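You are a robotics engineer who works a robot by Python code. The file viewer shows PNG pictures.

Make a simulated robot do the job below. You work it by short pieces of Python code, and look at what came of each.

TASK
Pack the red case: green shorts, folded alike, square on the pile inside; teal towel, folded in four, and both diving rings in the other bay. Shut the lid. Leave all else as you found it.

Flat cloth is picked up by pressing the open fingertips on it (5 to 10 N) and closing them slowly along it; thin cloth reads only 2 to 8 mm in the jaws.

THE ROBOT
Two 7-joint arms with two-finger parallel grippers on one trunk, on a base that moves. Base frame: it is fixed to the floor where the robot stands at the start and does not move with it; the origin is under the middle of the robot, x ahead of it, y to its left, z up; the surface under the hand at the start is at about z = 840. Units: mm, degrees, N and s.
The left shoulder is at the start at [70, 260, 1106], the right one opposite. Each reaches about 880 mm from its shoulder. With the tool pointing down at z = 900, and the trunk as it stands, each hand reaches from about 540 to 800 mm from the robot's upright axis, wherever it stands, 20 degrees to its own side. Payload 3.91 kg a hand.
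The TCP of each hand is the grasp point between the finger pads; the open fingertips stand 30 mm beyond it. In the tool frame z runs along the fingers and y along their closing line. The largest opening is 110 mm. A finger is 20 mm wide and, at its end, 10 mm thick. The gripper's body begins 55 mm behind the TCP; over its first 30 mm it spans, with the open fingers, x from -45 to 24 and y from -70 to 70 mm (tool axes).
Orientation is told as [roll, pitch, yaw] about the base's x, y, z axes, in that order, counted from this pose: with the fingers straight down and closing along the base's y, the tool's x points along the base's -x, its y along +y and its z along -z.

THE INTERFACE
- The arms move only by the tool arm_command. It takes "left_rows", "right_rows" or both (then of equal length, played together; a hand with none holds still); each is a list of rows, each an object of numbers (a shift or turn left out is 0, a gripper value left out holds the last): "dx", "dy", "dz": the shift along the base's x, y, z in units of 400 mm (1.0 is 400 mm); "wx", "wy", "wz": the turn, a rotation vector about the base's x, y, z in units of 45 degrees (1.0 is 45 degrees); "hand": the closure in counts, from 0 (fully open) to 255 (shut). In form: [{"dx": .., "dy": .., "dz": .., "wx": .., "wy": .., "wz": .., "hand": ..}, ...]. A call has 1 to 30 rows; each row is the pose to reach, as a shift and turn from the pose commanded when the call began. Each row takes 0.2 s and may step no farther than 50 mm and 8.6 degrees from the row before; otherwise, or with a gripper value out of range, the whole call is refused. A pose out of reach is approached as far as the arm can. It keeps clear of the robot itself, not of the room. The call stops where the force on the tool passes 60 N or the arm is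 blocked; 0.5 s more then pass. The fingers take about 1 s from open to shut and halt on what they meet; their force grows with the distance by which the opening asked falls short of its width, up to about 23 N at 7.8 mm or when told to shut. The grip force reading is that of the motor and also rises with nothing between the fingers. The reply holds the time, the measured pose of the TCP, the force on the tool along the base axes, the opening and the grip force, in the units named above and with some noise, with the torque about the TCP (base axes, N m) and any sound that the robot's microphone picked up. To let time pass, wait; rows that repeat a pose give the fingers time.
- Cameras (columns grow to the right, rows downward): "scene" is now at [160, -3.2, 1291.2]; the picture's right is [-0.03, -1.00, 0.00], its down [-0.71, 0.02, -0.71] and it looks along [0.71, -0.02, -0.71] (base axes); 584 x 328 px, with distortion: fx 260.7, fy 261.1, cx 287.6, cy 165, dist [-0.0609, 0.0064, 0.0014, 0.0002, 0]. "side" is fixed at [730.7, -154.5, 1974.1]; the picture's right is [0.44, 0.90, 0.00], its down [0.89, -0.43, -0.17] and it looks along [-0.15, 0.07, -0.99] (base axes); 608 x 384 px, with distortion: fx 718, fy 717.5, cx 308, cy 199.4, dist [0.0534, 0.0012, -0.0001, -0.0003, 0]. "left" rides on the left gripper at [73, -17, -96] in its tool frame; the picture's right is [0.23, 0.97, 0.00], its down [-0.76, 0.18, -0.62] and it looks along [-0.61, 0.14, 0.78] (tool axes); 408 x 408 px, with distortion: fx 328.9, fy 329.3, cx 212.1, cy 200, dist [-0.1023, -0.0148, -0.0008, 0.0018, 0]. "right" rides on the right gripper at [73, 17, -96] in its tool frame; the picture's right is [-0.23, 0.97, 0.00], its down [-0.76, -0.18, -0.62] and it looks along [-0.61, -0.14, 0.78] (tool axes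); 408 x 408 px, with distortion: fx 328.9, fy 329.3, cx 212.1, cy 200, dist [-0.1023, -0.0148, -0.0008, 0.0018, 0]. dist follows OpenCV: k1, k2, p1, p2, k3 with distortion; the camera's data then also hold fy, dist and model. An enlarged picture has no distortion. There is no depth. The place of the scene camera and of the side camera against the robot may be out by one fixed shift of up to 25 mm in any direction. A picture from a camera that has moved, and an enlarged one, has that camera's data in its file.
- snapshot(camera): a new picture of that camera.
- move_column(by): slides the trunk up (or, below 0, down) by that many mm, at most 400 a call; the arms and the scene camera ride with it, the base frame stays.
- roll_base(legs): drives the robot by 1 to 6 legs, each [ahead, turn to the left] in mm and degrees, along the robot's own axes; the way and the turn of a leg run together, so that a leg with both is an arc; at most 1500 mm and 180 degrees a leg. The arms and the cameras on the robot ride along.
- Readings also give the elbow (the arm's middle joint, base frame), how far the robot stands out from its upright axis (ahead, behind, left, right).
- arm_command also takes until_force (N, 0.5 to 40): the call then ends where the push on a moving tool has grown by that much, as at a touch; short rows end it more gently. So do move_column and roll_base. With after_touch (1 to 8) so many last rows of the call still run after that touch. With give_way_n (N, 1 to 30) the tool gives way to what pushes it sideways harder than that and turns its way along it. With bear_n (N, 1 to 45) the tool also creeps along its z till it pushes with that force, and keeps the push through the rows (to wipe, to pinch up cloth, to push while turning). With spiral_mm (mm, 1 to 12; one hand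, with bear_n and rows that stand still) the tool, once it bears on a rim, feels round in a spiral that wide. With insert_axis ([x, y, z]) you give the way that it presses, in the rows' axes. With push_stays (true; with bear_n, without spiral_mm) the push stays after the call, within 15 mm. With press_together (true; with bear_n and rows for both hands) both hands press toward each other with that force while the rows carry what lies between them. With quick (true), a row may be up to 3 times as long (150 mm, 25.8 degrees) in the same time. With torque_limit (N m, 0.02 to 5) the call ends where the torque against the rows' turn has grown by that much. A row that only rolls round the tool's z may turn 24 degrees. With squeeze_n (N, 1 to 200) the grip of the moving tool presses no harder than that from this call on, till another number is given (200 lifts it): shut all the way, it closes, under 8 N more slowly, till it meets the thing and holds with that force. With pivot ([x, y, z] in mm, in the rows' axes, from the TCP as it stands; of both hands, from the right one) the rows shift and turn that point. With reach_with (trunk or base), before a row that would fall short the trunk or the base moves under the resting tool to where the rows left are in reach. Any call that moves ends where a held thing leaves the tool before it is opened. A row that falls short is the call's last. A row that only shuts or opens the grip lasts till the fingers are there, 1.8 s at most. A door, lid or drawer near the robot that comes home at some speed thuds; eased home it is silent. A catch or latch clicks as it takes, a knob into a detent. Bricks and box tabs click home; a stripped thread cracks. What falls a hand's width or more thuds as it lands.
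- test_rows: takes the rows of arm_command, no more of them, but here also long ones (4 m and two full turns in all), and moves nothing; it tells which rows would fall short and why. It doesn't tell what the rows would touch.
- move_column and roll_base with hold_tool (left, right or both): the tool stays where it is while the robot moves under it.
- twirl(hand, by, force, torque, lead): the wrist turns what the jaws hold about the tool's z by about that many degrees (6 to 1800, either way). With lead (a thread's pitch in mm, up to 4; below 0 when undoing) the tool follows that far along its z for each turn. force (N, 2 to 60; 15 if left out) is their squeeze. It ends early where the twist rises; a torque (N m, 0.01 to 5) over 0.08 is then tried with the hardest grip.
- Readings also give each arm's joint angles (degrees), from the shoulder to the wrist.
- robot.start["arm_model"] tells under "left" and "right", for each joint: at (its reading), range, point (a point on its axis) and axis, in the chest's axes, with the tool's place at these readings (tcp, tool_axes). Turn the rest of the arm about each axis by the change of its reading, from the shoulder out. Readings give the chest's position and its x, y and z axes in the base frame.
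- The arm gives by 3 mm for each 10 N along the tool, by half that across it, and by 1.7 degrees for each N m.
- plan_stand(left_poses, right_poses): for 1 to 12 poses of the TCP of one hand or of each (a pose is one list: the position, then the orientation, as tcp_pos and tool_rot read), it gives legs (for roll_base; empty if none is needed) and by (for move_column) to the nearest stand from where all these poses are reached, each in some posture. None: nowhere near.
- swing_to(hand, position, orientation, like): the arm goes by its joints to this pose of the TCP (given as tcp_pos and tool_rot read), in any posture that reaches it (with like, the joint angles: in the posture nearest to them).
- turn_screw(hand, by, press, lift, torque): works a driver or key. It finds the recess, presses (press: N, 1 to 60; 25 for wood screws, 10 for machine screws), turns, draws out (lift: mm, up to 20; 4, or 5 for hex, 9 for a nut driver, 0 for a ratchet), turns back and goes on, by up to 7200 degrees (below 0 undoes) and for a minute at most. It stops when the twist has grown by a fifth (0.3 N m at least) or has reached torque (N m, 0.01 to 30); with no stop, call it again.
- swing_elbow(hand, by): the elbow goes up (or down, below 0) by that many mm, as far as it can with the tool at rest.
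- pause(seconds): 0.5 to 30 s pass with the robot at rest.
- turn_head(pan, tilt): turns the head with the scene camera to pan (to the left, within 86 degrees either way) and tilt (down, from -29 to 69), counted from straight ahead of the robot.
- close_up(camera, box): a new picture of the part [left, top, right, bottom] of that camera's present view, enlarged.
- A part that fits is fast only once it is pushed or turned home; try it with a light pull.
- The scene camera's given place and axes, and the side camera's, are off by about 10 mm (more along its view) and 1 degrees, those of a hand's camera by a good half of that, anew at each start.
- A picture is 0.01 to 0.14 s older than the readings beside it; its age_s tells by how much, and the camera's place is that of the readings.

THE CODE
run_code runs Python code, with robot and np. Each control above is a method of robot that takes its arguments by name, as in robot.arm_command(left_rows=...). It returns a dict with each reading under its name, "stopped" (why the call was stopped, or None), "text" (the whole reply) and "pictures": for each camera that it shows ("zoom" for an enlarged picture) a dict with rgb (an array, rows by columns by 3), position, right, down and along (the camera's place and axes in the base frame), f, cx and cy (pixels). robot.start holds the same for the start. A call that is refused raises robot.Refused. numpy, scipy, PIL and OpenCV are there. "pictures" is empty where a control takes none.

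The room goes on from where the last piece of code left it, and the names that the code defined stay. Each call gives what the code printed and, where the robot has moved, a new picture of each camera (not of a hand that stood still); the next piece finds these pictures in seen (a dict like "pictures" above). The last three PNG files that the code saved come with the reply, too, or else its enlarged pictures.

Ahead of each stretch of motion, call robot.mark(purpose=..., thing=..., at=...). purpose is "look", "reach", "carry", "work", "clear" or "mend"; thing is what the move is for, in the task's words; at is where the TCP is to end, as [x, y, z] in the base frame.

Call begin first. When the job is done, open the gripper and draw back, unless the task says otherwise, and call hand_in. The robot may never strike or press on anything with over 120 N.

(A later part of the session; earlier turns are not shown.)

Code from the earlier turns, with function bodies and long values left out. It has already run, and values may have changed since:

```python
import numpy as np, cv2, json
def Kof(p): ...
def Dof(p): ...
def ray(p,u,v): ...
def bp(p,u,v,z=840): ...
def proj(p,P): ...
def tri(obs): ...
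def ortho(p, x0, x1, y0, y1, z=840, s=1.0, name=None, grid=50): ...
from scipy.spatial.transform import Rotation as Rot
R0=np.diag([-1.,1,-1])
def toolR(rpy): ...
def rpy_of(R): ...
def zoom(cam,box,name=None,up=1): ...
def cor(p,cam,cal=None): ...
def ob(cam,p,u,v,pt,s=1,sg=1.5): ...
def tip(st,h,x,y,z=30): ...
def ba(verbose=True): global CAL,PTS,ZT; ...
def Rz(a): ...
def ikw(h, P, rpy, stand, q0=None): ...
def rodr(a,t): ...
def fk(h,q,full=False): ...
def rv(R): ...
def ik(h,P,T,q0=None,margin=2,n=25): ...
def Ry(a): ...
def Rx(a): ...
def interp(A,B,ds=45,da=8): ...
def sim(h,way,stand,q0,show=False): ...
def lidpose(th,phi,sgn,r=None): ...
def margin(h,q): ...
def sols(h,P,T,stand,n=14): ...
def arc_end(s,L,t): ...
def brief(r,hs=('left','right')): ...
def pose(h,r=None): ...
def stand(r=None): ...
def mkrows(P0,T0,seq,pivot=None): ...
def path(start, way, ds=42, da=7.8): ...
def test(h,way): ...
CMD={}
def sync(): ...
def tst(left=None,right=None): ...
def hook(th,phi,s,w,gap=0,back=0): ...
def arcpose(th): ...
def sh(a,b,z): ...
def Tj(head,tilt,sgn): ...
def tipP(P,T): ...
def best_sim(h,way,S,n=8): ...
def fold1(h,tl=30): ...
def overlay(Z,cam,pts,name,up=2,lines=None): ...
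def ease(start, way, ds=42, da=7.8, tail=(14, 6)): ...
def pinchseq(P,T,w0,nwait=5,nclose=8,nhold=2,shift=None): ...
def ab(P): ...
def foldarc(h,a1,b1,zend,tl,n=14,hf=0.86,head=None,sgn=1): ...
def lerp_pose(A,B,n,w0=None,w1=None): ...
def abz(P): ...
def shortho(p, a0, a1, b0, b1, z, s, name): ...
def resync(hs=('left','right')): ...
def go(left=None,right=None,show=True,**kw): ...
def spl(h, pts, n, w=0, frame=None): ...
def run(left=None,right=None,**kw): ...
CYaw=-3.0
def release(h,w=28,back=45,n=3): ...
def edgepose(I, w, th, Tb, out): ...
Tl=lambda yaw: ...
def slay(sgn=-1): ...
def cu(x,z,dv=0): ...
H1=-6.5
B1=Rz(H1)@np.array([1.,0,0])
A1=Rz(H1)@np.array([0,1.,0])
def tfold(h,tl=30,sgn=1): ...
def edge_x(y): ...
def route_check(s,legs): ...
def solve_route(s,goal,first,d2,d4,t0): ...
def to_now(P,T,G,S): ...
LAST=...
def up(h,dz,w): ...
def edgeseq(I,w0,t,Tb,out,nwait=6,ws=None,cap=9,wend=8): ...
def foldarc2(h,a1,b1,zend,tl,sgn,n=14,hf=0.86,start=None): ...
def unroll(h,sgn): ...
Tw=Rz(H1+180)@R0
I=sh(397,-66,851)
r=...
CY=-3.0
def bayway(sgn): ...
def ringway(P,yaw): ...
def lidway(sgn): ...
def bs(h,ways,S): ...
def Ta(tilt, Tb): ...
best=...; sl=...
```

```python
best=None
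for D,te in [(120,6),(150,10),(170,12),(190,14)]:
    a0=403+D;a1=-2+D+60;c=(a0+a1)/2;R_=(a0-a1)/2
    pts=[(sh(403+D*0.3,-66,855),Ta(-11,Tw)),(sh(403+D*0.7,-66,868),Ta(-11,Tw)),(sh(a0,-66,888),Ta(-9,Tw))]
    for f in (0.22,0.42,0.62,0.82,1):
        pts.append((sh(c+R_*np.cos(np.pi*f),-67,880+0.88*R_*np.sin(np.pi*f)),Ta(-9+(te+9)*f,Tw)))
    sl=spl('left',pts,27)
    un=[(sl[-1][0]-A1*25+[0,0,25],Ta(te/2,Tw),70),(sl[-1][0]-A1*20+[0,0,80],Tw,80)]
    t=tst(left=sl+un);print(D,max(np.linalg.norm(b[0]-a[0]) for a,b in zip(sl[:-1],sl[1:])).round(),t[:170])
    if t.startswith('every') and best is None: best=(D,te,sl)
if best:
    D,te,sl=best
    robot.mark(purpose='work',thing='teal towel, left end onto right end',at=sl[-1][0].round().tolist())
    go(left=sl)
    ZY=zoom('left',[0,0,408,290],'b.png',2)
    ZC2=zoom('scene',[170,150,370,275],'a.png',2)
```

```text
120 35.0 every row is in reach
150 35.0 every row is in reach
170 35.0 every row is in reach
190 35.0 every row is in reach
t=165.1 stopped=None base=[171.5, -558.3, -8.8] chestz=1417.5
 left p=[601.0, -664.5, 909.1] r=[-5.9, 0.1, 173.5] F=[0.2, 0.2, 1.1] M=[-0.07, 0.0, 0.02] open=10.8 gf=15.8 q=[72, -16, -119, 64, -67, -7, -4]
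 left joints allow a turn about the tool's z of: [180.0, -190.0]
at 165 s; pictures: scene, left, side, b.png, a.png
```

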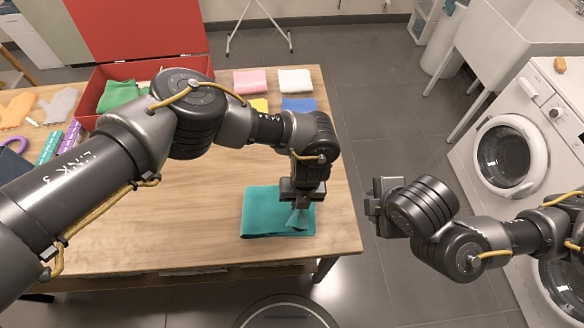

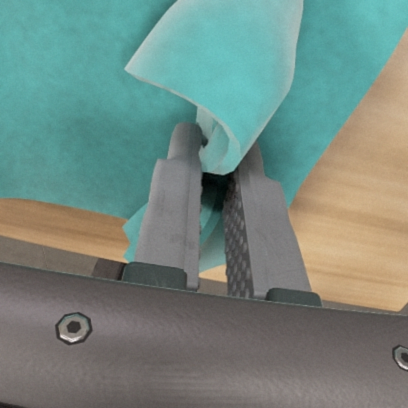

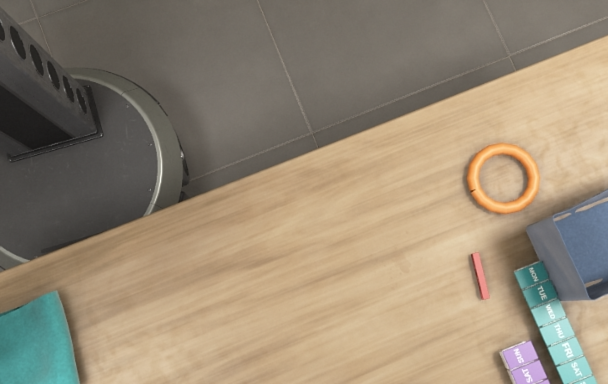

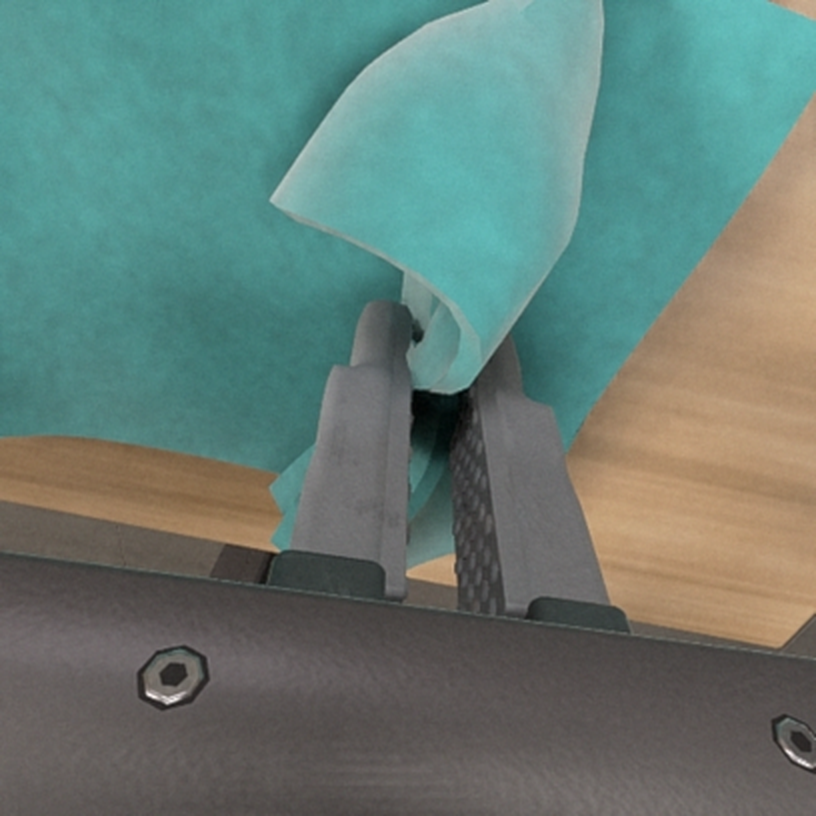

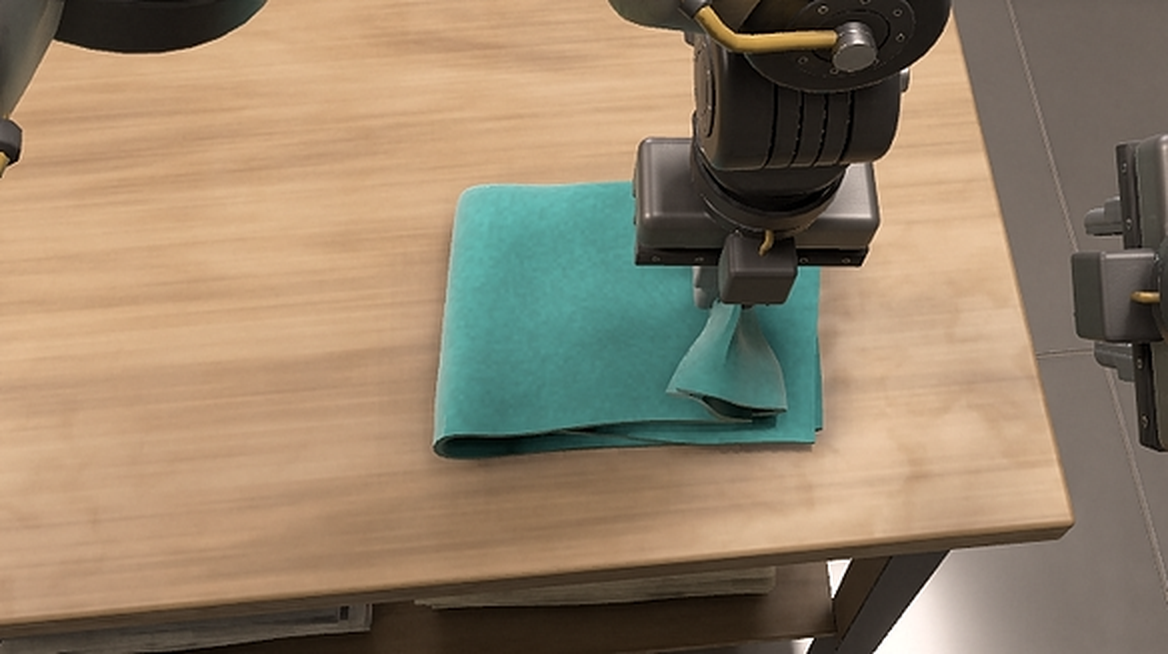

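```python
zc=cor(ZC2,'scene');zy=cor(ZY,'left')
LE=[abz(bp(zy,u/2,v/2,849)) for u,v in [(815,95),(700,260),(580,440)]];print('low end',LE,abz(bp(zc,815/2,442/2,848)),abz(bp(zc,822/2,428/2,844)))
print('fold',abz(bp(zc,434/2,442/2,858)),abz(bp(zc,460/2,192/2,860)))
aend=LE[1][0];da=np.clip(aend+60-178,-15,10);print(da)
P,T=CMD['left'];tp=P+30*T[:,2]+da*A1
sl=[(tipP(tp,T),T,0)] if abs(da)>3 else []
for d_,dz,w,tl in [(-3,1,24,6),(-8,3,44,6),(-13,9,64,4),(-16,20,80,2),(-16,38,90,0),(-10,62,90,0),(0,85,90,0),(0,85,90,0)]:
    Tk=Ta(tl,Tw);sl.append((tipP(tp+d_*A1+[0,0,dz],Tk),Tk,w))
robot.mark(purpose='clear',thing='teal towel',at=sl[-1][0].round().tolist())
r=run(left=sl)
ZY=zoom('left',[0,0,408,290],'b.png',2)
ZC2=zoom('scene',[200,160,360,260],'a.png',2)
```

```text
low end [[114.0, -2.2, 849.0], [119.2, -39.7, 849.0], [125.9, -99.8, 849.0]] [132.3, -143.7, 848.0] [127.4, -135.1, 844.0]
fold [334.8, -139.1, 858.0] [327.9, 7.6, 860.0]
1.1999999999999886
t=167.2 stopped=None base=[171.5, -558.3, -8.8] chestz=1417.3
 left p=[601.7, -660.5, 994.1] r=[-0.1, -0.2, 173.5] F=[0.1, 0.3, 0.1] M=[-0.05, 0.0, 0.0] open=90.6 gf=0.1 q=[80, -7, -110, 83, -70, -8, 3]
 left joints allow a turn about the tool's z of: [190.0, -170.0]
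at 167 s; pictures: scene, left, side, b.png, a.png
```

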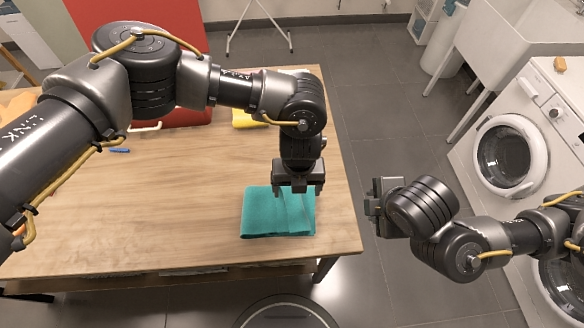

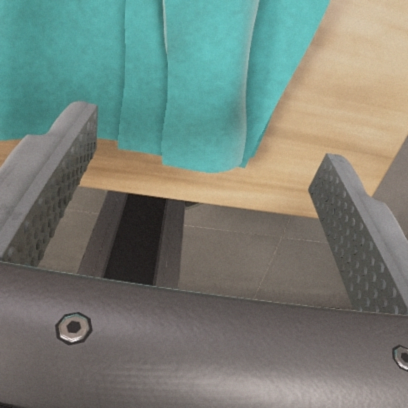

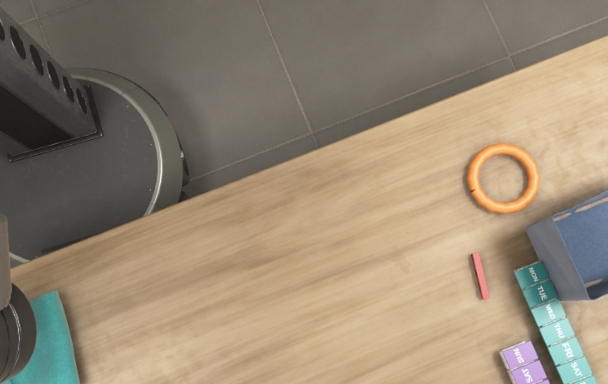

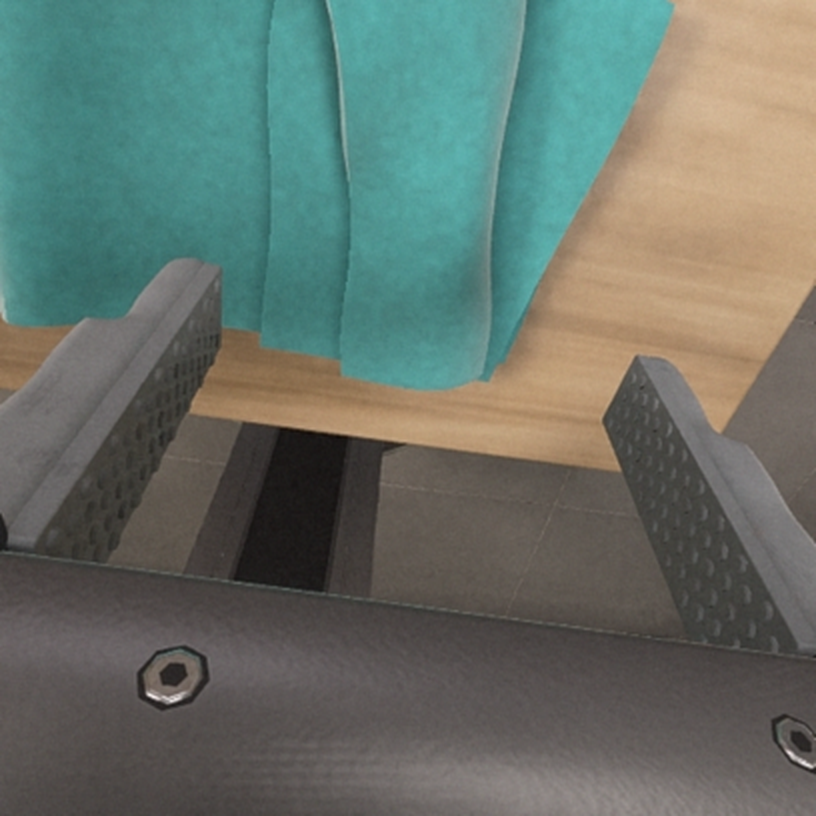

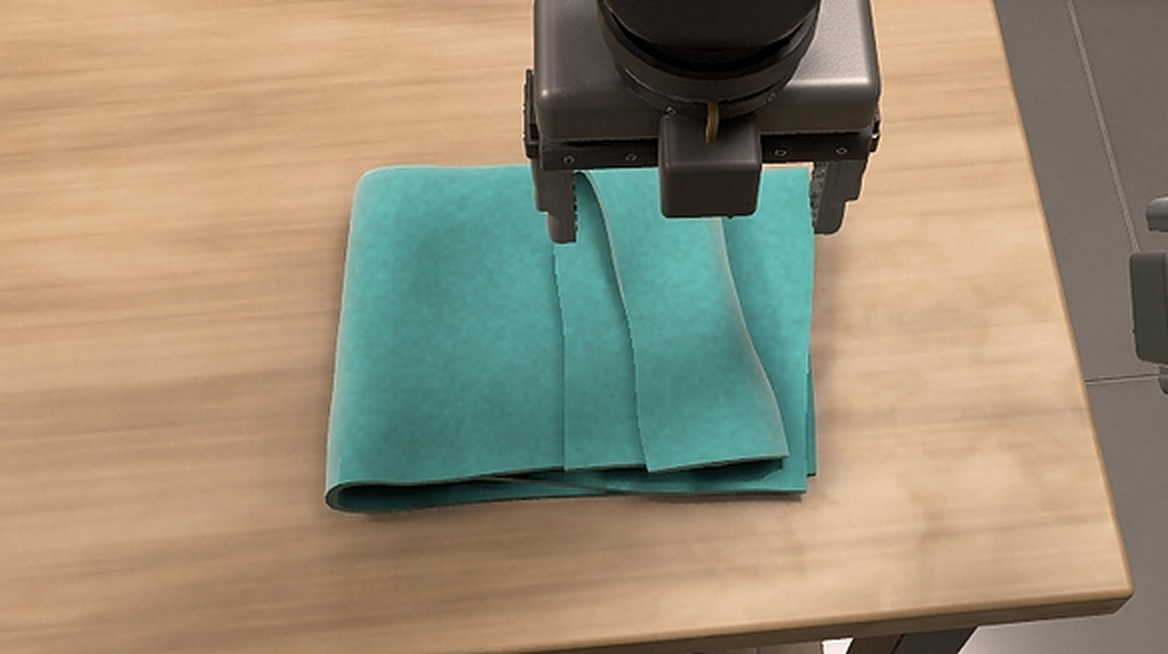

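```python
zc=cor(ZC2,'scene');zy=cor(ZY,'left')
for n,a_,b_ in [('flap low',(566,470),(261,347)),('flap up',(648,472),(341,376)),('flap fold',(788,457),(470,383)),('bottom2 corner',(805,491),(490,381)),('far right',(810,170),(673,6)),('cross fold',(328,495),(5,320))]:
    X,e=tri([(zc,a_[0]/2,a_[1]/2),(zy,b_[0]/2,b_[1]/2)]);print(n,abz(X),np.round(e,1))
for z_ in (860,870,880):
    print(z_,'hand low',[abz(bp(zy,u/2,v/2,z_)) for u,v in [(268,240),(268,100),(272,5)]],'up',[abz(bp(zy,u/2,v/2,z_)) for u,v in [(350,200),(340,90),(328,5)]])
    print('    scene low',[abz(bp(zc,u/2,v/2,z_)) for u,v in [(565,400),(564,330),(555,250)]],'up',[abz(bp(zc,u/2,v/2,z_)) for u,v in [(640,400),(632,320),(610,230),(585,175)]])
ZQ1=zoom('scene',[232,215,322,245],'a.png',2)
```

```text
flap low [234.3, -136.0, 864.9] [0.5 0.5]
flap up [200.0, -139.7, 869.5] [0.4 0.4]
flap fold [142.8, -134.2, 863.8] [2.3 2.3]
bottom2 corner [132.2, -142.8, 845.0] [0.5 0.5]
far right [117.1, 8.1, 848.6] [0.2 0.2]
cross fold [332.3, -143.9, 869.0] [0.3 0.3]
860 hand low [[235.6, -92.0, 860.0], [238.3, -45.3, 860.0], [238.7, -19.8, 860.0]] up [[207.7, -70.6, 860.0], [215.8, -37.1, 860.0], [222.3, -15.9, 860.0]]
    scene low [[233.9, -104.0, 860.0], [233.9, -72.0, 860.0], [237.4, -33.5, 860.0]] up [[201.7, -105.2, 860.0], [203.8, -68.5, 860.0], [212.2, -24.5, 860.0], [223.0, 3.9, 860.0]]
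870 hand low [[233.7, -87.8, 870.0], [236.4, -43.3, 870.0], [236.7, -18.9, 870.0]] up [[207.1, -67.4, 870.0], [214.9, -35.5, 870.0], [221.1, -15.2, 870.0]]
    scene low [[233.6, -107.6, 870.0], [233.5, -76.0, 870.0], [237.0, -38.0, 870.0]] up [[201.8, -108.8, 870.0], [203.9, -72.6, 870.0], [212.2, -29.2, 870.0], [222.8, -1.2, 870.0]]
880 hand low [[231.9, -83.7, 880.0], [234.4, -41.3, 880.0], [234.7, -18.0, 880.0]] up [[206.6, -64.2, 880.0], [214.0, -33.8, 880.0], [219.9, -14.5, 880.0]]
    scene low [[233.3, -111.1, 880.0], [233.2, -80.1, 880.0], [236.6, -42.6, 880.0]] up [[201.9, -112.3, 880.0], [204.0, -76.6, 880.0], [212.2, -33.9, 880.0], [222.6, -6.3, 880.0]]
at 167 s; pictures: a.png
```

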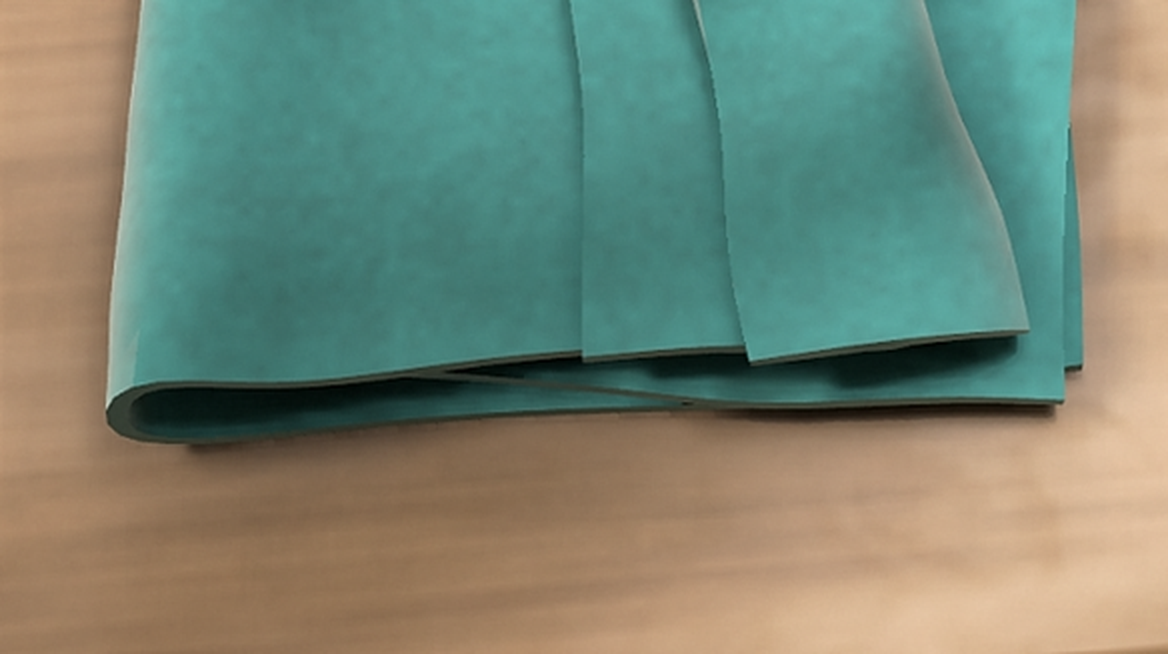

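```python
parkL=(np.array([600.,-250,1150]),Rz(140)@R0,100)
sl=path(CMD['left'],[(CMD['left'][0]+[0,40,40],CMD['left'][1],100),parkL],ds=44)
for yaw in (H1+180,H1):
    Tb=Rz(yaw)@R0
    way=[(tipP(sh(190,-68,930),Tb),Tb,110),(tipP(sh(190,-68,862),Tb),Tb),(tipP(sh(80,-68,862),Tb),Tb),(tipP(sh(130,-68,848),Ta(10,Tb)),Ta(10,Tb)),(tipP(sh(185,-68,850),Ta(22,Tb)),Ta(22,Tb)),(tipP(sh(230,-50,1000),Tb),Tb),(tipP(sh(150,40,1170),Rz(-60)@Tb),Rz(-60)@Tb)]
    sr=[(CMD['right'][0],CMD['right'][1],44)]*4+path(CMD['right'],[way[0]])
    n=max(len(sl),len(sr));pad=lambda s:s+[s[-1]]*(n-len(s))
    print(yaw,n,tst(left=pad(sl),right=pad(sr)+way[1:])[:330])
    o,q=sim('right',[w[:2] for w in way],stand(),LAST['right_joint angles']);print('  ',o,q.round())
```

```text
173.5 16 right hand would fall short: row 19, 20, 21, 22 (row 19: the arm would meet the robot's body; short by 12.0 mm and 3.0 degrees; the last pose is in reach with the trunk moved by -50.0 mm; with reach_with the robot looks for a place from which the rows are in reach)
   [(0, 2), (0, 9), (0, 12), (0, 9), (0, 2), (37, 2), (145, 2)] [  29.   -8.  -24.  104.    8. -113. -104.]
-6.5 16 right hand would fall short: row 7, 8, 9, 10, 11, 12, 13, 14, 15, 16, 17, 18, 19, 20, 21, 22 (row 7: the arm would meet the robot's body; short by 9.0 mm and 4.0 degrees; the last pose is in reach with the trunk moved by -50.0 mm; with reach_with the robot looks for a place from which the rows are in reach)
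   [(11, 2), (0, 9), (0, 13), (0, 13), (1, 2), (37, 2), (144, 2)] [  27.  -14.  -15.  104.  -10. -113.   84.]
at 167 s; pictures: scene, side
```

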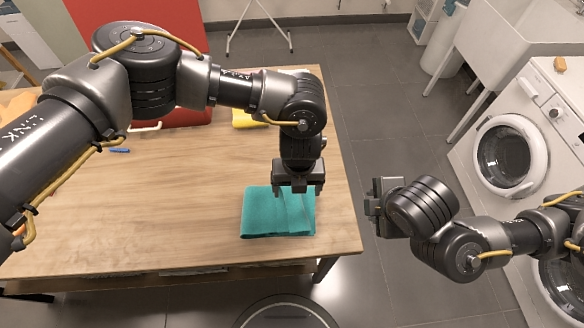

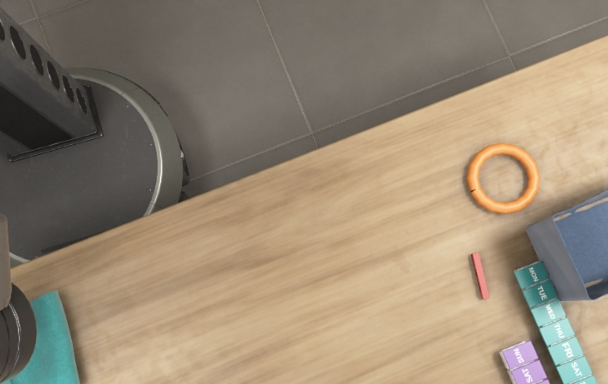

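```python
S=stand();SC=(430,0,45,1416)
for yaw,sg in ((H1+180,1),(H1,-1)):
    Tb=Rz(yaw)@R0
    way=[(tipP(sh(190,-68,930),Tb),Tb),(tipP(sh(190,-68,862),Tb),Tb),(tipP(sh(80,-68,862),Tb),Tb),(tipP(sh(130,-68,848),Ta(10,Tb)),Ta(10,Tb)),(tipP(sh(185,-68,850),Ta(22,Tb)),Ta(22,Tb)),(tipP(sh(230,-50,1000),Tb),Tb),(tipP(sh(110,40,1180),Rz(-70)@Tb),Rz(-70)@Tb)]
    for m,q in sols('right',*way[0],S,30):
        if q[0]>55:
            o,q2=sim('right',way,S,q);o2,q3=sim('right',bayway(sg),SC,q2);print(yaw,round(m),q.round().astype(int).tolist(),o,o2)
```

```text
173.5 22 [81, -1, -120, 90, -60, -8, -1] [(0, 22), (0, 21), (0, 27), (0, 29), (0, 32), (0, 16), (0, 19)] [(98, 2), (0, 6), (0, 34), (0, 42), (0, 29)]
173.5 22 [82, -1, -120, 90, -60, -8, -1] [(0, 22), (0, 21), (0, 27), (0, 29), (0, 32), (0, 16), (0, 19)] [(98, 2), (0, 6), (0, 34), (0, 42), (0, 29)]
173.5 22 [82, -1, -120, 90, -60, -8, -1] [(0, 21), (0, 21), (0, 27), (0, 29), (0, 32), (0, 16), (0, 19)] [(98, 2), (0, 6), (0, 34), (0, 42), (0, 29)]
173.5 21 [82, -2, -121, 90, -59, -8, -1] [(0, 21), (0, 21), (0, 27), (0, 29), (0, 32), (0, 16), (0, 19)] [(98, 2), (0, 6), (0, 34), (0, 42), (0, 29)]
173.5 21 [82, -2, -121, 90, -59, -8, -1] [(0, 21), (0, 21), (0, 27), (0, 29), (0, 32), (0, 16), (0, 19)] [(98, 2), (0, 6), (0, 34), (0, 42), (0, 29)]
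-6.5 2 [69, 3, -98, 86, -79, -21, 170] [(0, 2), (0, 5), (0, 12), (0, 24), (0, 31), (15, 2), (182, 2)] [(195, 2), (121, 2), (119, 2), (160, 2), (206, 2)]
-6.5 2 [69, 3, -98, 86, -79, -21, 170] [(0, 2), (0, 5), (0, 12), (0, 24), (0, 31), (15, 2), (182, 2)] [(195, 2), (121, 2), (119, 2), (160, 2), (206, 2)]
-6.5 2 [69, 3, -98, 86, -79, -21, 170] [(0, 2), (0, 5), (0, 12), (0, 24), (0, 31), (15, 2), (182, 2)] [(195, 2), (121, 2), (119, 2), (160, 2), (206, 2)]
-6.5 2 [92, -10, -140, 93, -39, 0, -170] [(0, 2), (14, 2), (44, 2), (53, 2), (62, 2), (27, 2), (0, 10)] [(97, 2), (0, 6), (0, 32), (0, 39), (0, 29)]
at 167 s; pictures: none, as the robot has not moved
```

```python
sl=ease(CMD['left'],[(np.array([600.,-290,1140]),Tw,100)],ds=46)
robot.mark(purpose='clear',thing='teal towel',at=[600,-290,1140])
r=run(left=sl)
if r:
    Pp=tipP(sh(188,-68,945),Tw)
    robot.mark(purpose='mend',thing='turned-back end of the teal towel',at=Pp.round().tolist())
    LAST=robot.swing_to(hand='right',position=[float(x) for x in Pp],orientation=[float(x) for x in rpy_of(Tw)],like=[81,-1,-120,90,-60,-8,-1]);brief(LAST,('right',));resync()
    ZC2=zoom('scene',[200,160,360,260],'a.png',2)
    ZZ=zoom('right',[0,0,408,290],'b.png',2)
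```

```text
t=169.9 stopped=None base=[171.5, -558.3, -8.8] chestz=1415.9
 left p=[600.3, -289.4, 1140.1] r=[-0.1, -0.2, 173.5] F=[-0.2, 0.1, 0.1] M=[-0.03, -0.03, 0.0] open=99.8 gf=0.0 q=[108, 52, -119, 134, -72, -2, -9]
 left joints allow a turn about the tool's z of: [160.0, -180.0]
t=173.2 stopped=None base=[171.5, -558.3, -8.8] chestz=1416.5
 right p=[602.7, -651.2, 975.0] r=[0.1, 0.1, 173.6] F=[0.7, 0.5, -0.4] M=[-0.06, 0.09, 0.0] open=44.4 gf=0.1 q=[82, 0, -117, 92, -63, -9, 0]
at 173 s; pictures: scene, right, left, side, a.png, b.png
```

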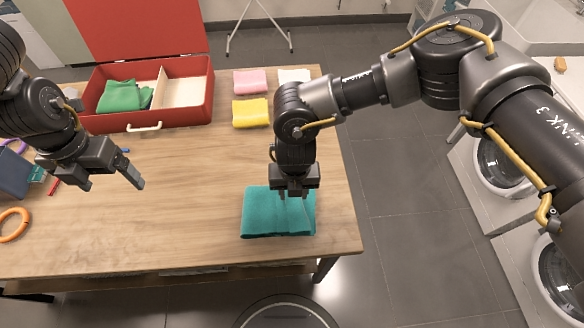

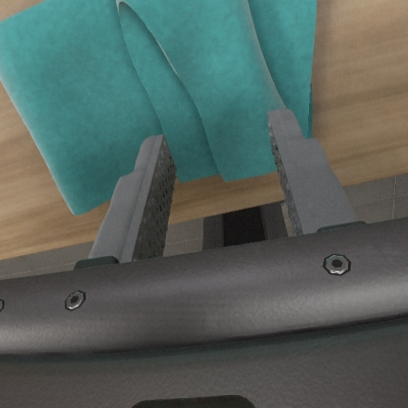

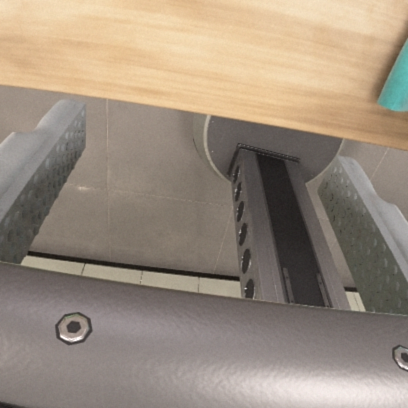

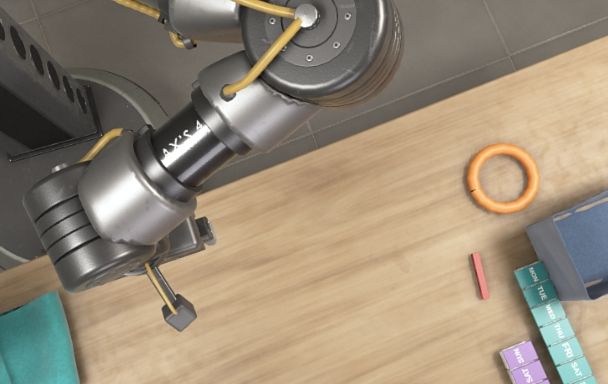

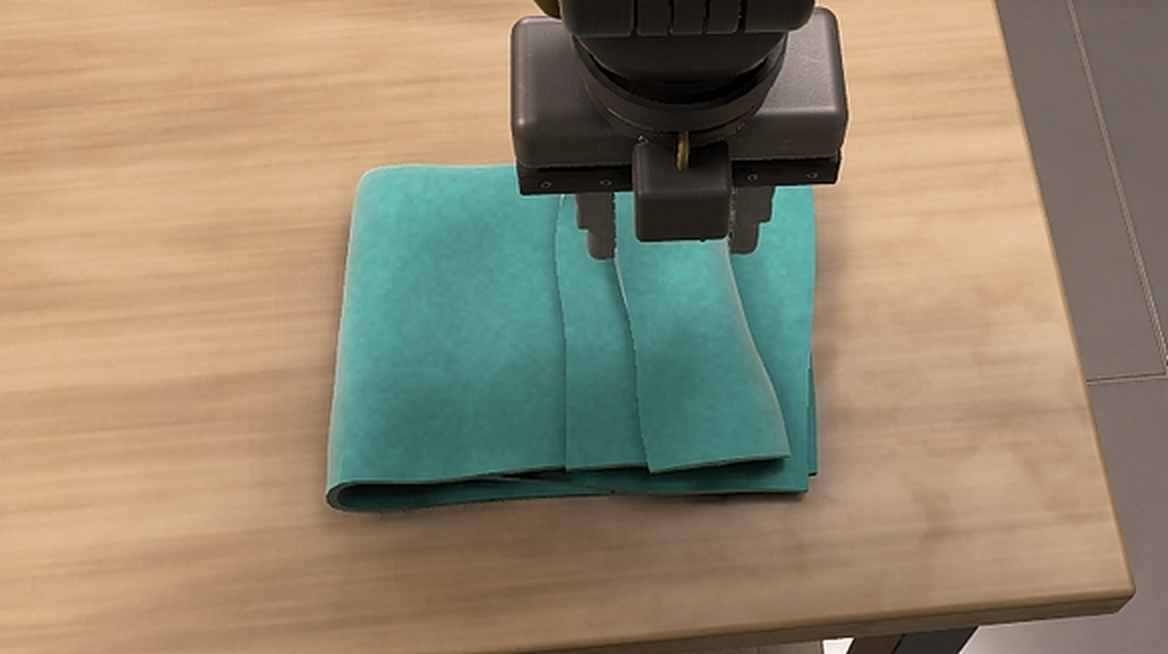

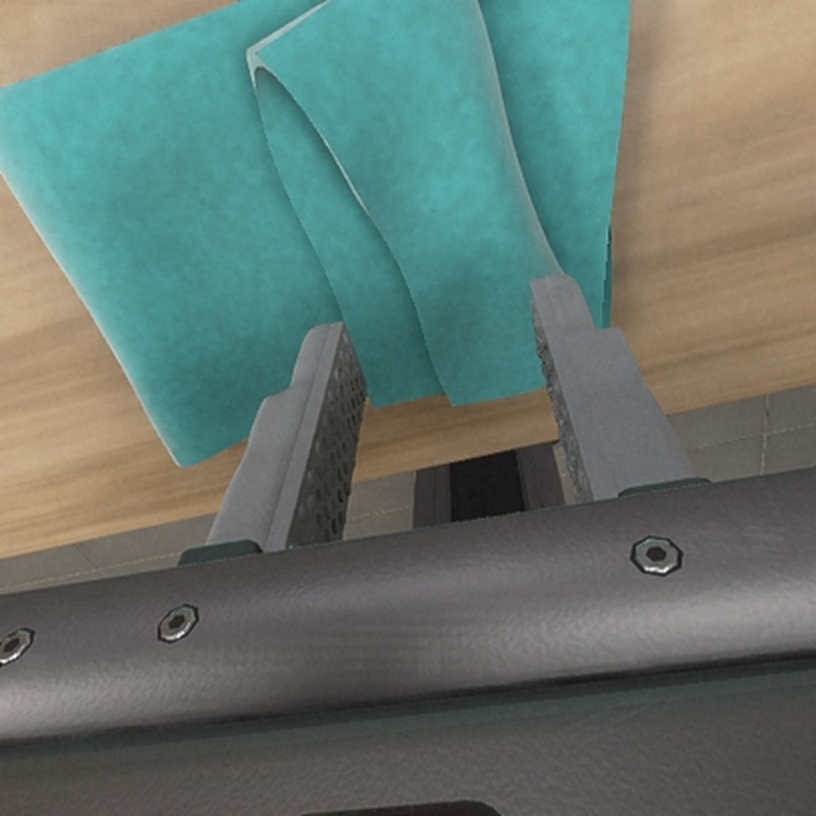

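```python
def lf(a,z,w=110,T=None,b=-64):  # pose by the +a finger's inner tip edge
    T=Tw if T is None else T;y=T[:,1]*np.sign(T[:,1]@A1)
    return (tipP(sh(a,b,z)-y*w/2,T),T,w)
sr=[lf(243,925),lf(243,903),lf(243,885),lf(243,872),lf(242,863),lf(238,859)]+[lf(a,z) for a,z in [(228,858),(216,858),(203,858),(190,859),(176,860),(162,862),(148,865),(135,870),(125,878),(125,878)]]
robot.mark(purpose='mend',thing='turned-back end of the teal towel',at=sr[-1][0].round().tolist())
r=run(right=sr)
ZC2=zoom('scene',[210,160,370,260],'a.png',2)
ZZ=zoom('right',[0,0,408,290],'b.png',2)
```

```text
t=176.7 stopped=None base=[171.5, -558.3, -8.8] chestz=1416.0
 right p=[592.6, -767.8, 907.9] r=[-0.4, -0.3, 173.6] F=[0.7, 0.4, -0.3] M=[-0.06, 0.1, 0.0] open=109.5 gf=0.0 q=[78, 14, -125, 93, -52, -14, -15]
 right joints allow a turn about the tool's z of: [200.0, -160.0]
at 177 s; pictures: scene, right, side, a.png, b.png
```

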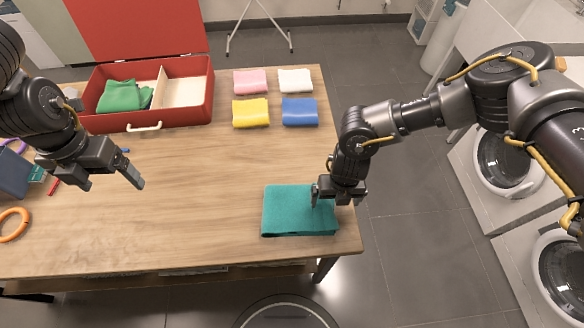

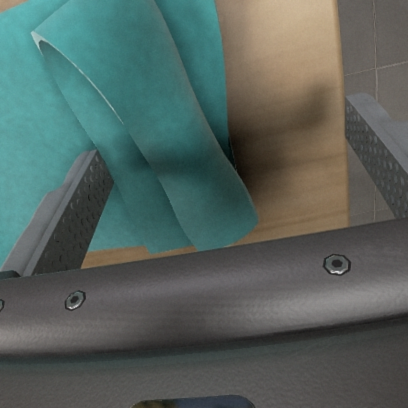

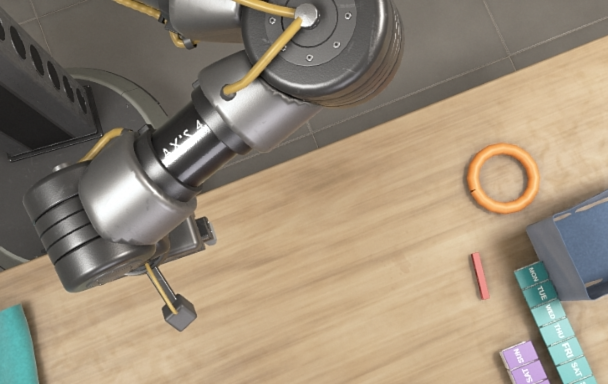

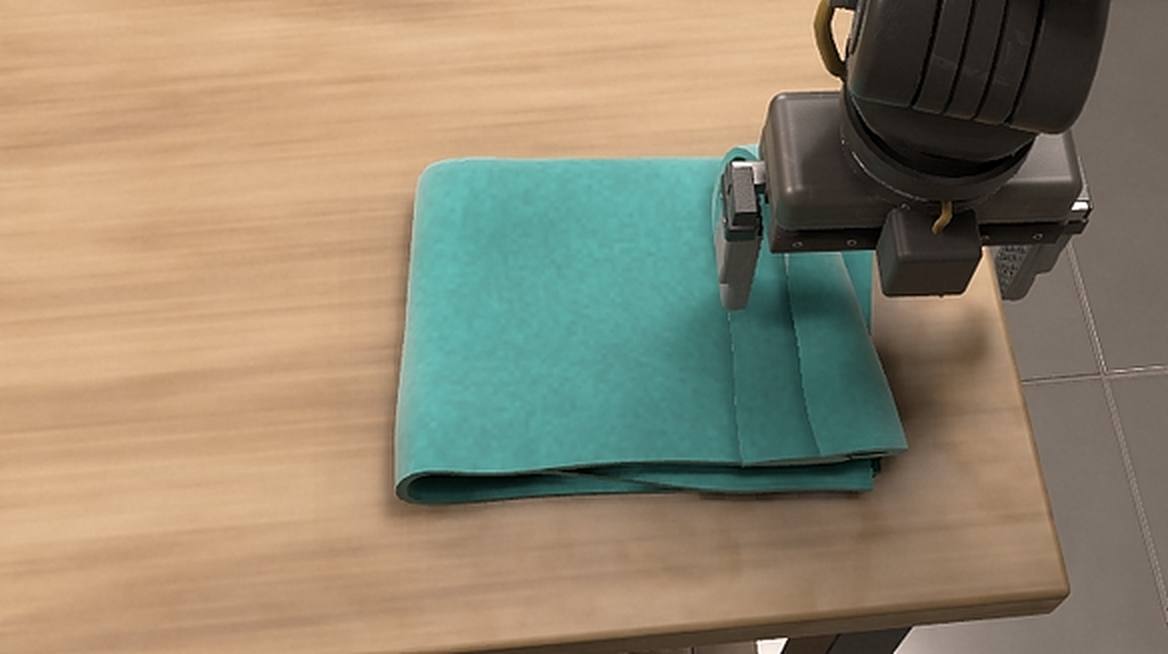

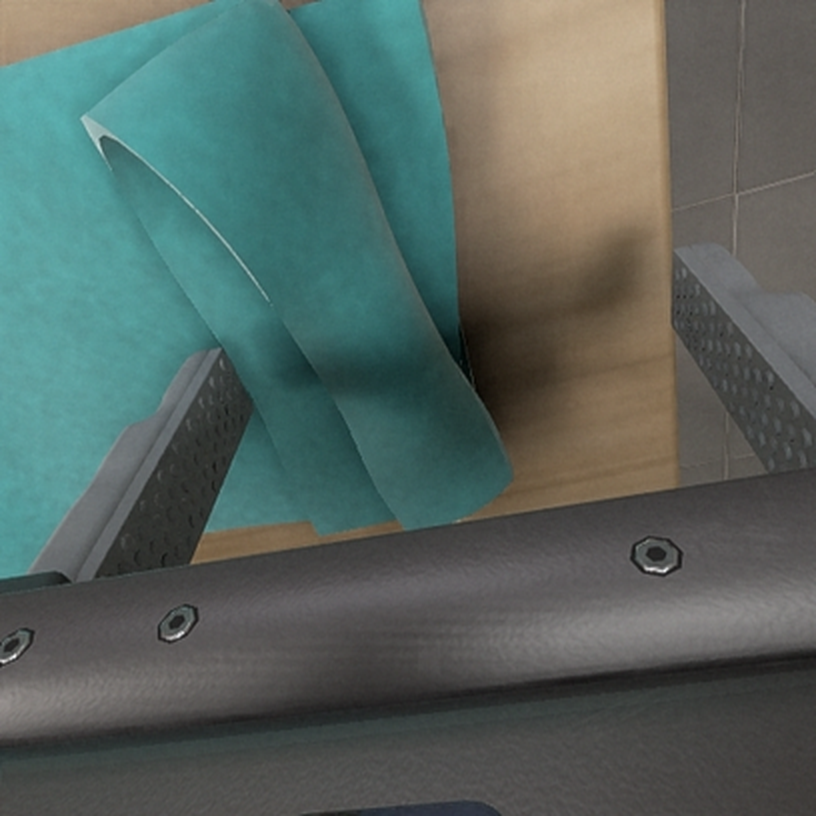

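```python
zc=cor(ZC2,'scene');zz=cor(ZZ,'right')
print('lower flap edge',[abz(bp(zz,u/2,v/2,860)) for u,v in [(150,235),(215,340),(265,430),(318,533)]],abz(bp(zc,743/2,465/2,860)),abz(bp(zc,731/2,330/2,860)))
print('upper',[abz(bp(zz,u/2,v/2,868)) for u,v in [(215,228),(300,350),(405,528)]])
print('flap fold',[abz(bp(zz,u/2,v/2,864)) for u,v in [(320,60),(395,250),(455,360),(513,475)]])
print('bottom end',[abz(bp(zz,u/2,v/2,847)) for u,v in [(420,5),(448,150),(460,320)]],abz(bp(zc,872/2,490/2,846)))
print('table edge',[abz(bp(zz,u/2,v/2,840)) for u,v in [(657,5),(668,230),(672,470)]])
print('cross fold',abz(bp(zc,396/2,488/2,858)),abz(bp(zc,420/2,170/2,860)))
```

```text
lower flap edge [[138.3, -31.2, 860.0], [136.1, -62.6, 860.0], [135.4, -96.3, 860.0], [135.9, -146.5, 860.0]] [132.2, -136.6, 860.0] [132.0, -76.4, 860.0]
upper [[117.8, -31.2, 868.0], [110.4, -66.9, 868.0], [100.8, -142.3, 868.0]]
flap fold [[82.7, -5.4, 864.0], [78.4, -47.4, 864.0], [70.3, -81.8, 864.0], [60.7, -129.3, 864.0]]
bottom end [[61.2, -2.0, 847.0], [61.4, -31.9, 847.0], [67.8, -78.8, 847.0]] [76.8, -145.1, 846.0]
table edge [[9.1, -14.7, 840.0], [5.6, -68.0, 840.0], [2.4, -162.5, 840.0]]
cross fold [278.1, -140.2, 858.0] [269.2, 7.7, 860.0]
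at 177 s; pictures: none, as the robot has not moved
```

```python
import inspect
print(stand(), pose('left'), pose('right'))
s=robot.snapshot(camera='scene'); ps=s['pictures']['scene']
s2=robot.snapshot(camera='right'); pr=s2['pictures']['right']
s3=robot.snapshot(camera='side'); pside=s3['pictures']['side']
from PIL import Image
Image.fromarray(ps['rgb']).resize((1168,656),Image.LANCZOS).save('a_scene.png')
Image.fromarray(pr['rgb']).resize((816,816),Image.LANCZOS).save('a_right.png')
Image.fromarray(pside['rgb']).resize((1216,768),Image.LANCZOS).save('a_side.png')
```

```text
(172.6, -558.6, np.float64(-8.661653989422522), 1416.0) (array([ 600.7, -288.9, 1139.9]), array([[ 0.99355824, -0.11321212, -0.00500472],
       [-0.11320166, -0.99356931,  0.00232684],
       [-0.00523596, -0.0017453 , -0.99998477]])) (array([ 592.6, -767.8,  907.9]), array([[ 0.9937543 , -0.11150254, -0.00442501],
       [-0.1114674 , -0.99373963,  0.00752139],
       [-0.00523596, -0.00698116, -0.99996192]]))
at 177 s; pictures: a_scene.png, a_right.png, a_side.png
```

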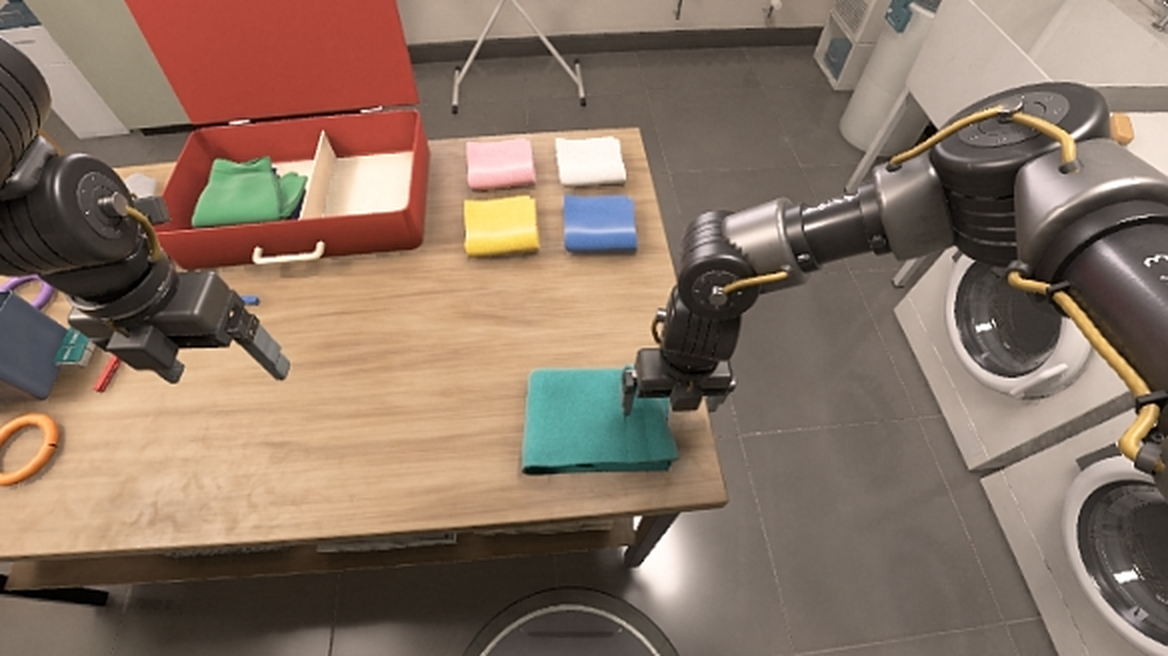

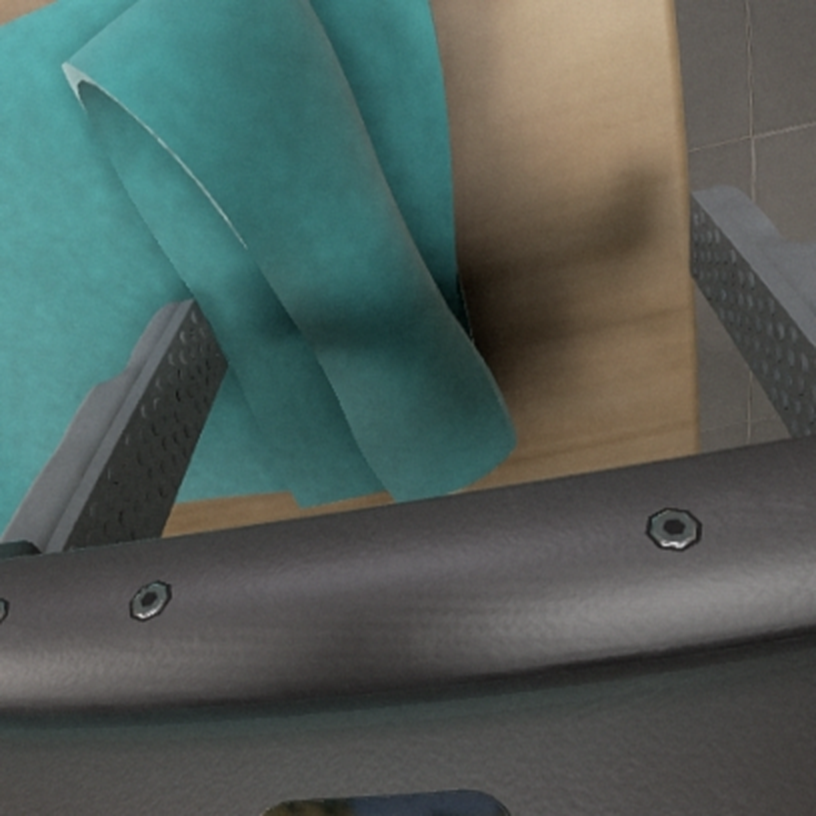

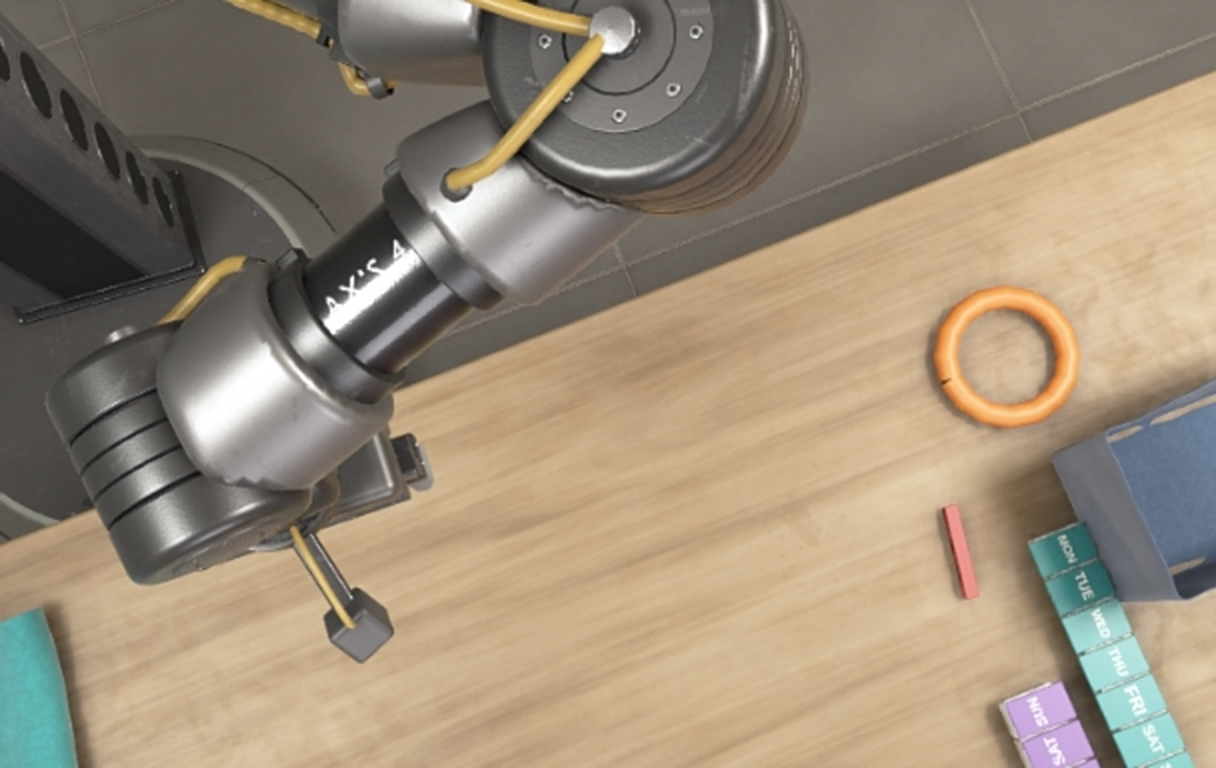

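```python
S=stand();qL=np.array(LAST['left_joint angles']);qR=np.array(LAST['right_joint angles'])
for t in (25,35):
    TL=Ta(-t,Tw)
    way=[(tipP(sh(a,b,z),TL),TL) for a,b,z in [(270,-70,930),(210,-70,856),(180,-70,856),(230,-70,920),(320,-70,900),(310,-70,846),(210,-70,846)]]
    print('left',t);sim('left',way,S,qL,True)
way=[lf(146,856)[:2],lf(30,856)[:2]]
for t,a,z in [(30,-10,880),(65,-25,850),(65,10,850),(65,80,900),(65,80,860),(65,0,860),(75,0,850)]:
    T=Ta(t,Tw);way.append((tipP(sh(a,-66,z),T),T))
print('right');sim('right',way,S,qR,True)
```

```text
left 25
[ 611. -556.  957.] 0 12 [  75.   24. -115.  103.  -36.  -14.  -18.] elbow [ 637. -237. 1309.]
[ 604. -616.  883.] 0 30 [  66.   13. -117.   87.  -32.  -13.  -23.] elbow [ 623. -306. 1251.]
[ 601. -646.  883.] 0 31 [  66.    9. -116.   83.  -33.  -13.  -21.] elbow [ 620. -334. 1248.]
[ 606. -596.  947.] 0 32 [  73.   18. -114.   99.  -37.  -15.  -17.] elbow [ 639. -275. 1295.]
[ 617. -507.  927.] 0 30 [  72.   30. -117.  101.  -32.  -12.  -27.] elbow [ 622. -197. 1295.]
[ 615. -516.  873.] 0 29 [  66.   26. -118.   92.  -28.  -11.  -31.] elbow [ 613. -219. 1258.]
[ 604. -616.  873.] 0 30 [  64.   13. -116.   85.  -32.  -13.  -24.] elbow [ 618. -306. 1242.]
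left 35
[ 611. -552.  955.] 0 13 [  70.   30. -114.  103.  -26.  -10.  -28.] elbow [ 619. -196. 1289.]
[ 605. -611.  881.] 0 32 [  62.   19. -115.   87.  -22.   -8.  -31.] elbow [ 609. -266. 1231.]
[ 601. -641.  881.] 0 33 [  61.   15. -114.   84.  -23.   -9.  -30.] elbow [ 609. -293. 1227.]
[ 607. -591.  945.] 0 34 [  68.   24. -113.   99.  -27.  -11.  -26.] elbow [ 624. -233. 1274.]
[ 617. -502.  925.] 0 31 [  67.   35. -116.  100.  -23.   -6.  -35.] elbow [ 602. -162. 1279.]
[ 616. -512.  871.] 0 30 [  62.   31. -117.   90.  -19.   -3.  -39.] elbow [ 595. -187. 1243.]
[ 605. -611.  871.] 0 32 [  60.   18. -114.   85.  -22.   -8.  -33.] elbow [ 605. -268. 1224.]
right
[ 595. -747.  886.] 0 27 [  72.   12. -120.   87.  -55.  -16.  -17.] elbow [ 543. -932. 1287.]
[ 582. -863.  886.] 0 27 [  72.   28. -120.   92.  -52.  -17.  -30.] elbow [  501. -1029.  1297.]
[ 580. -862.  906.] 0 29 [  67.   44. -114.   92.  -30.    5.  -49.] elbow [  427. -1106.  1292.]
[ 577. -889.  863.] 0 34 [  47.   40. -106.   56.   -8.   56.  -59.] elbow [  387. -1079.  1202.]
[ 581. -855.  863.] 0 41 [  47.   39. -106.   60.   -8.   51.  -58.] elbow [  391. -1073.  1198.]
[ 589. -785.  913.] 0 43 [  51.   41. -103.   78.  -11.   36.  -54.] elbow [  399. -1084.  1218.]
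[ 589. -785.  873.] 0 43 [  48.   36. -104.   68.   -9.   41.  -56.] elbow [  403. -1060.  1194.]
[ 580. -865.  873.] 0 41 [  48.   41. -106.   62.   -9.   51.  -58.] elbow [  388. -1083.  1207.]
[ 580. -866.  858.] 0 43 [  42.   34. -101.   45.   -4.   69.  -58.] elbow [  386. -1044.  1165.]
at 177 s; pictures: none, as the robot has not moved
```

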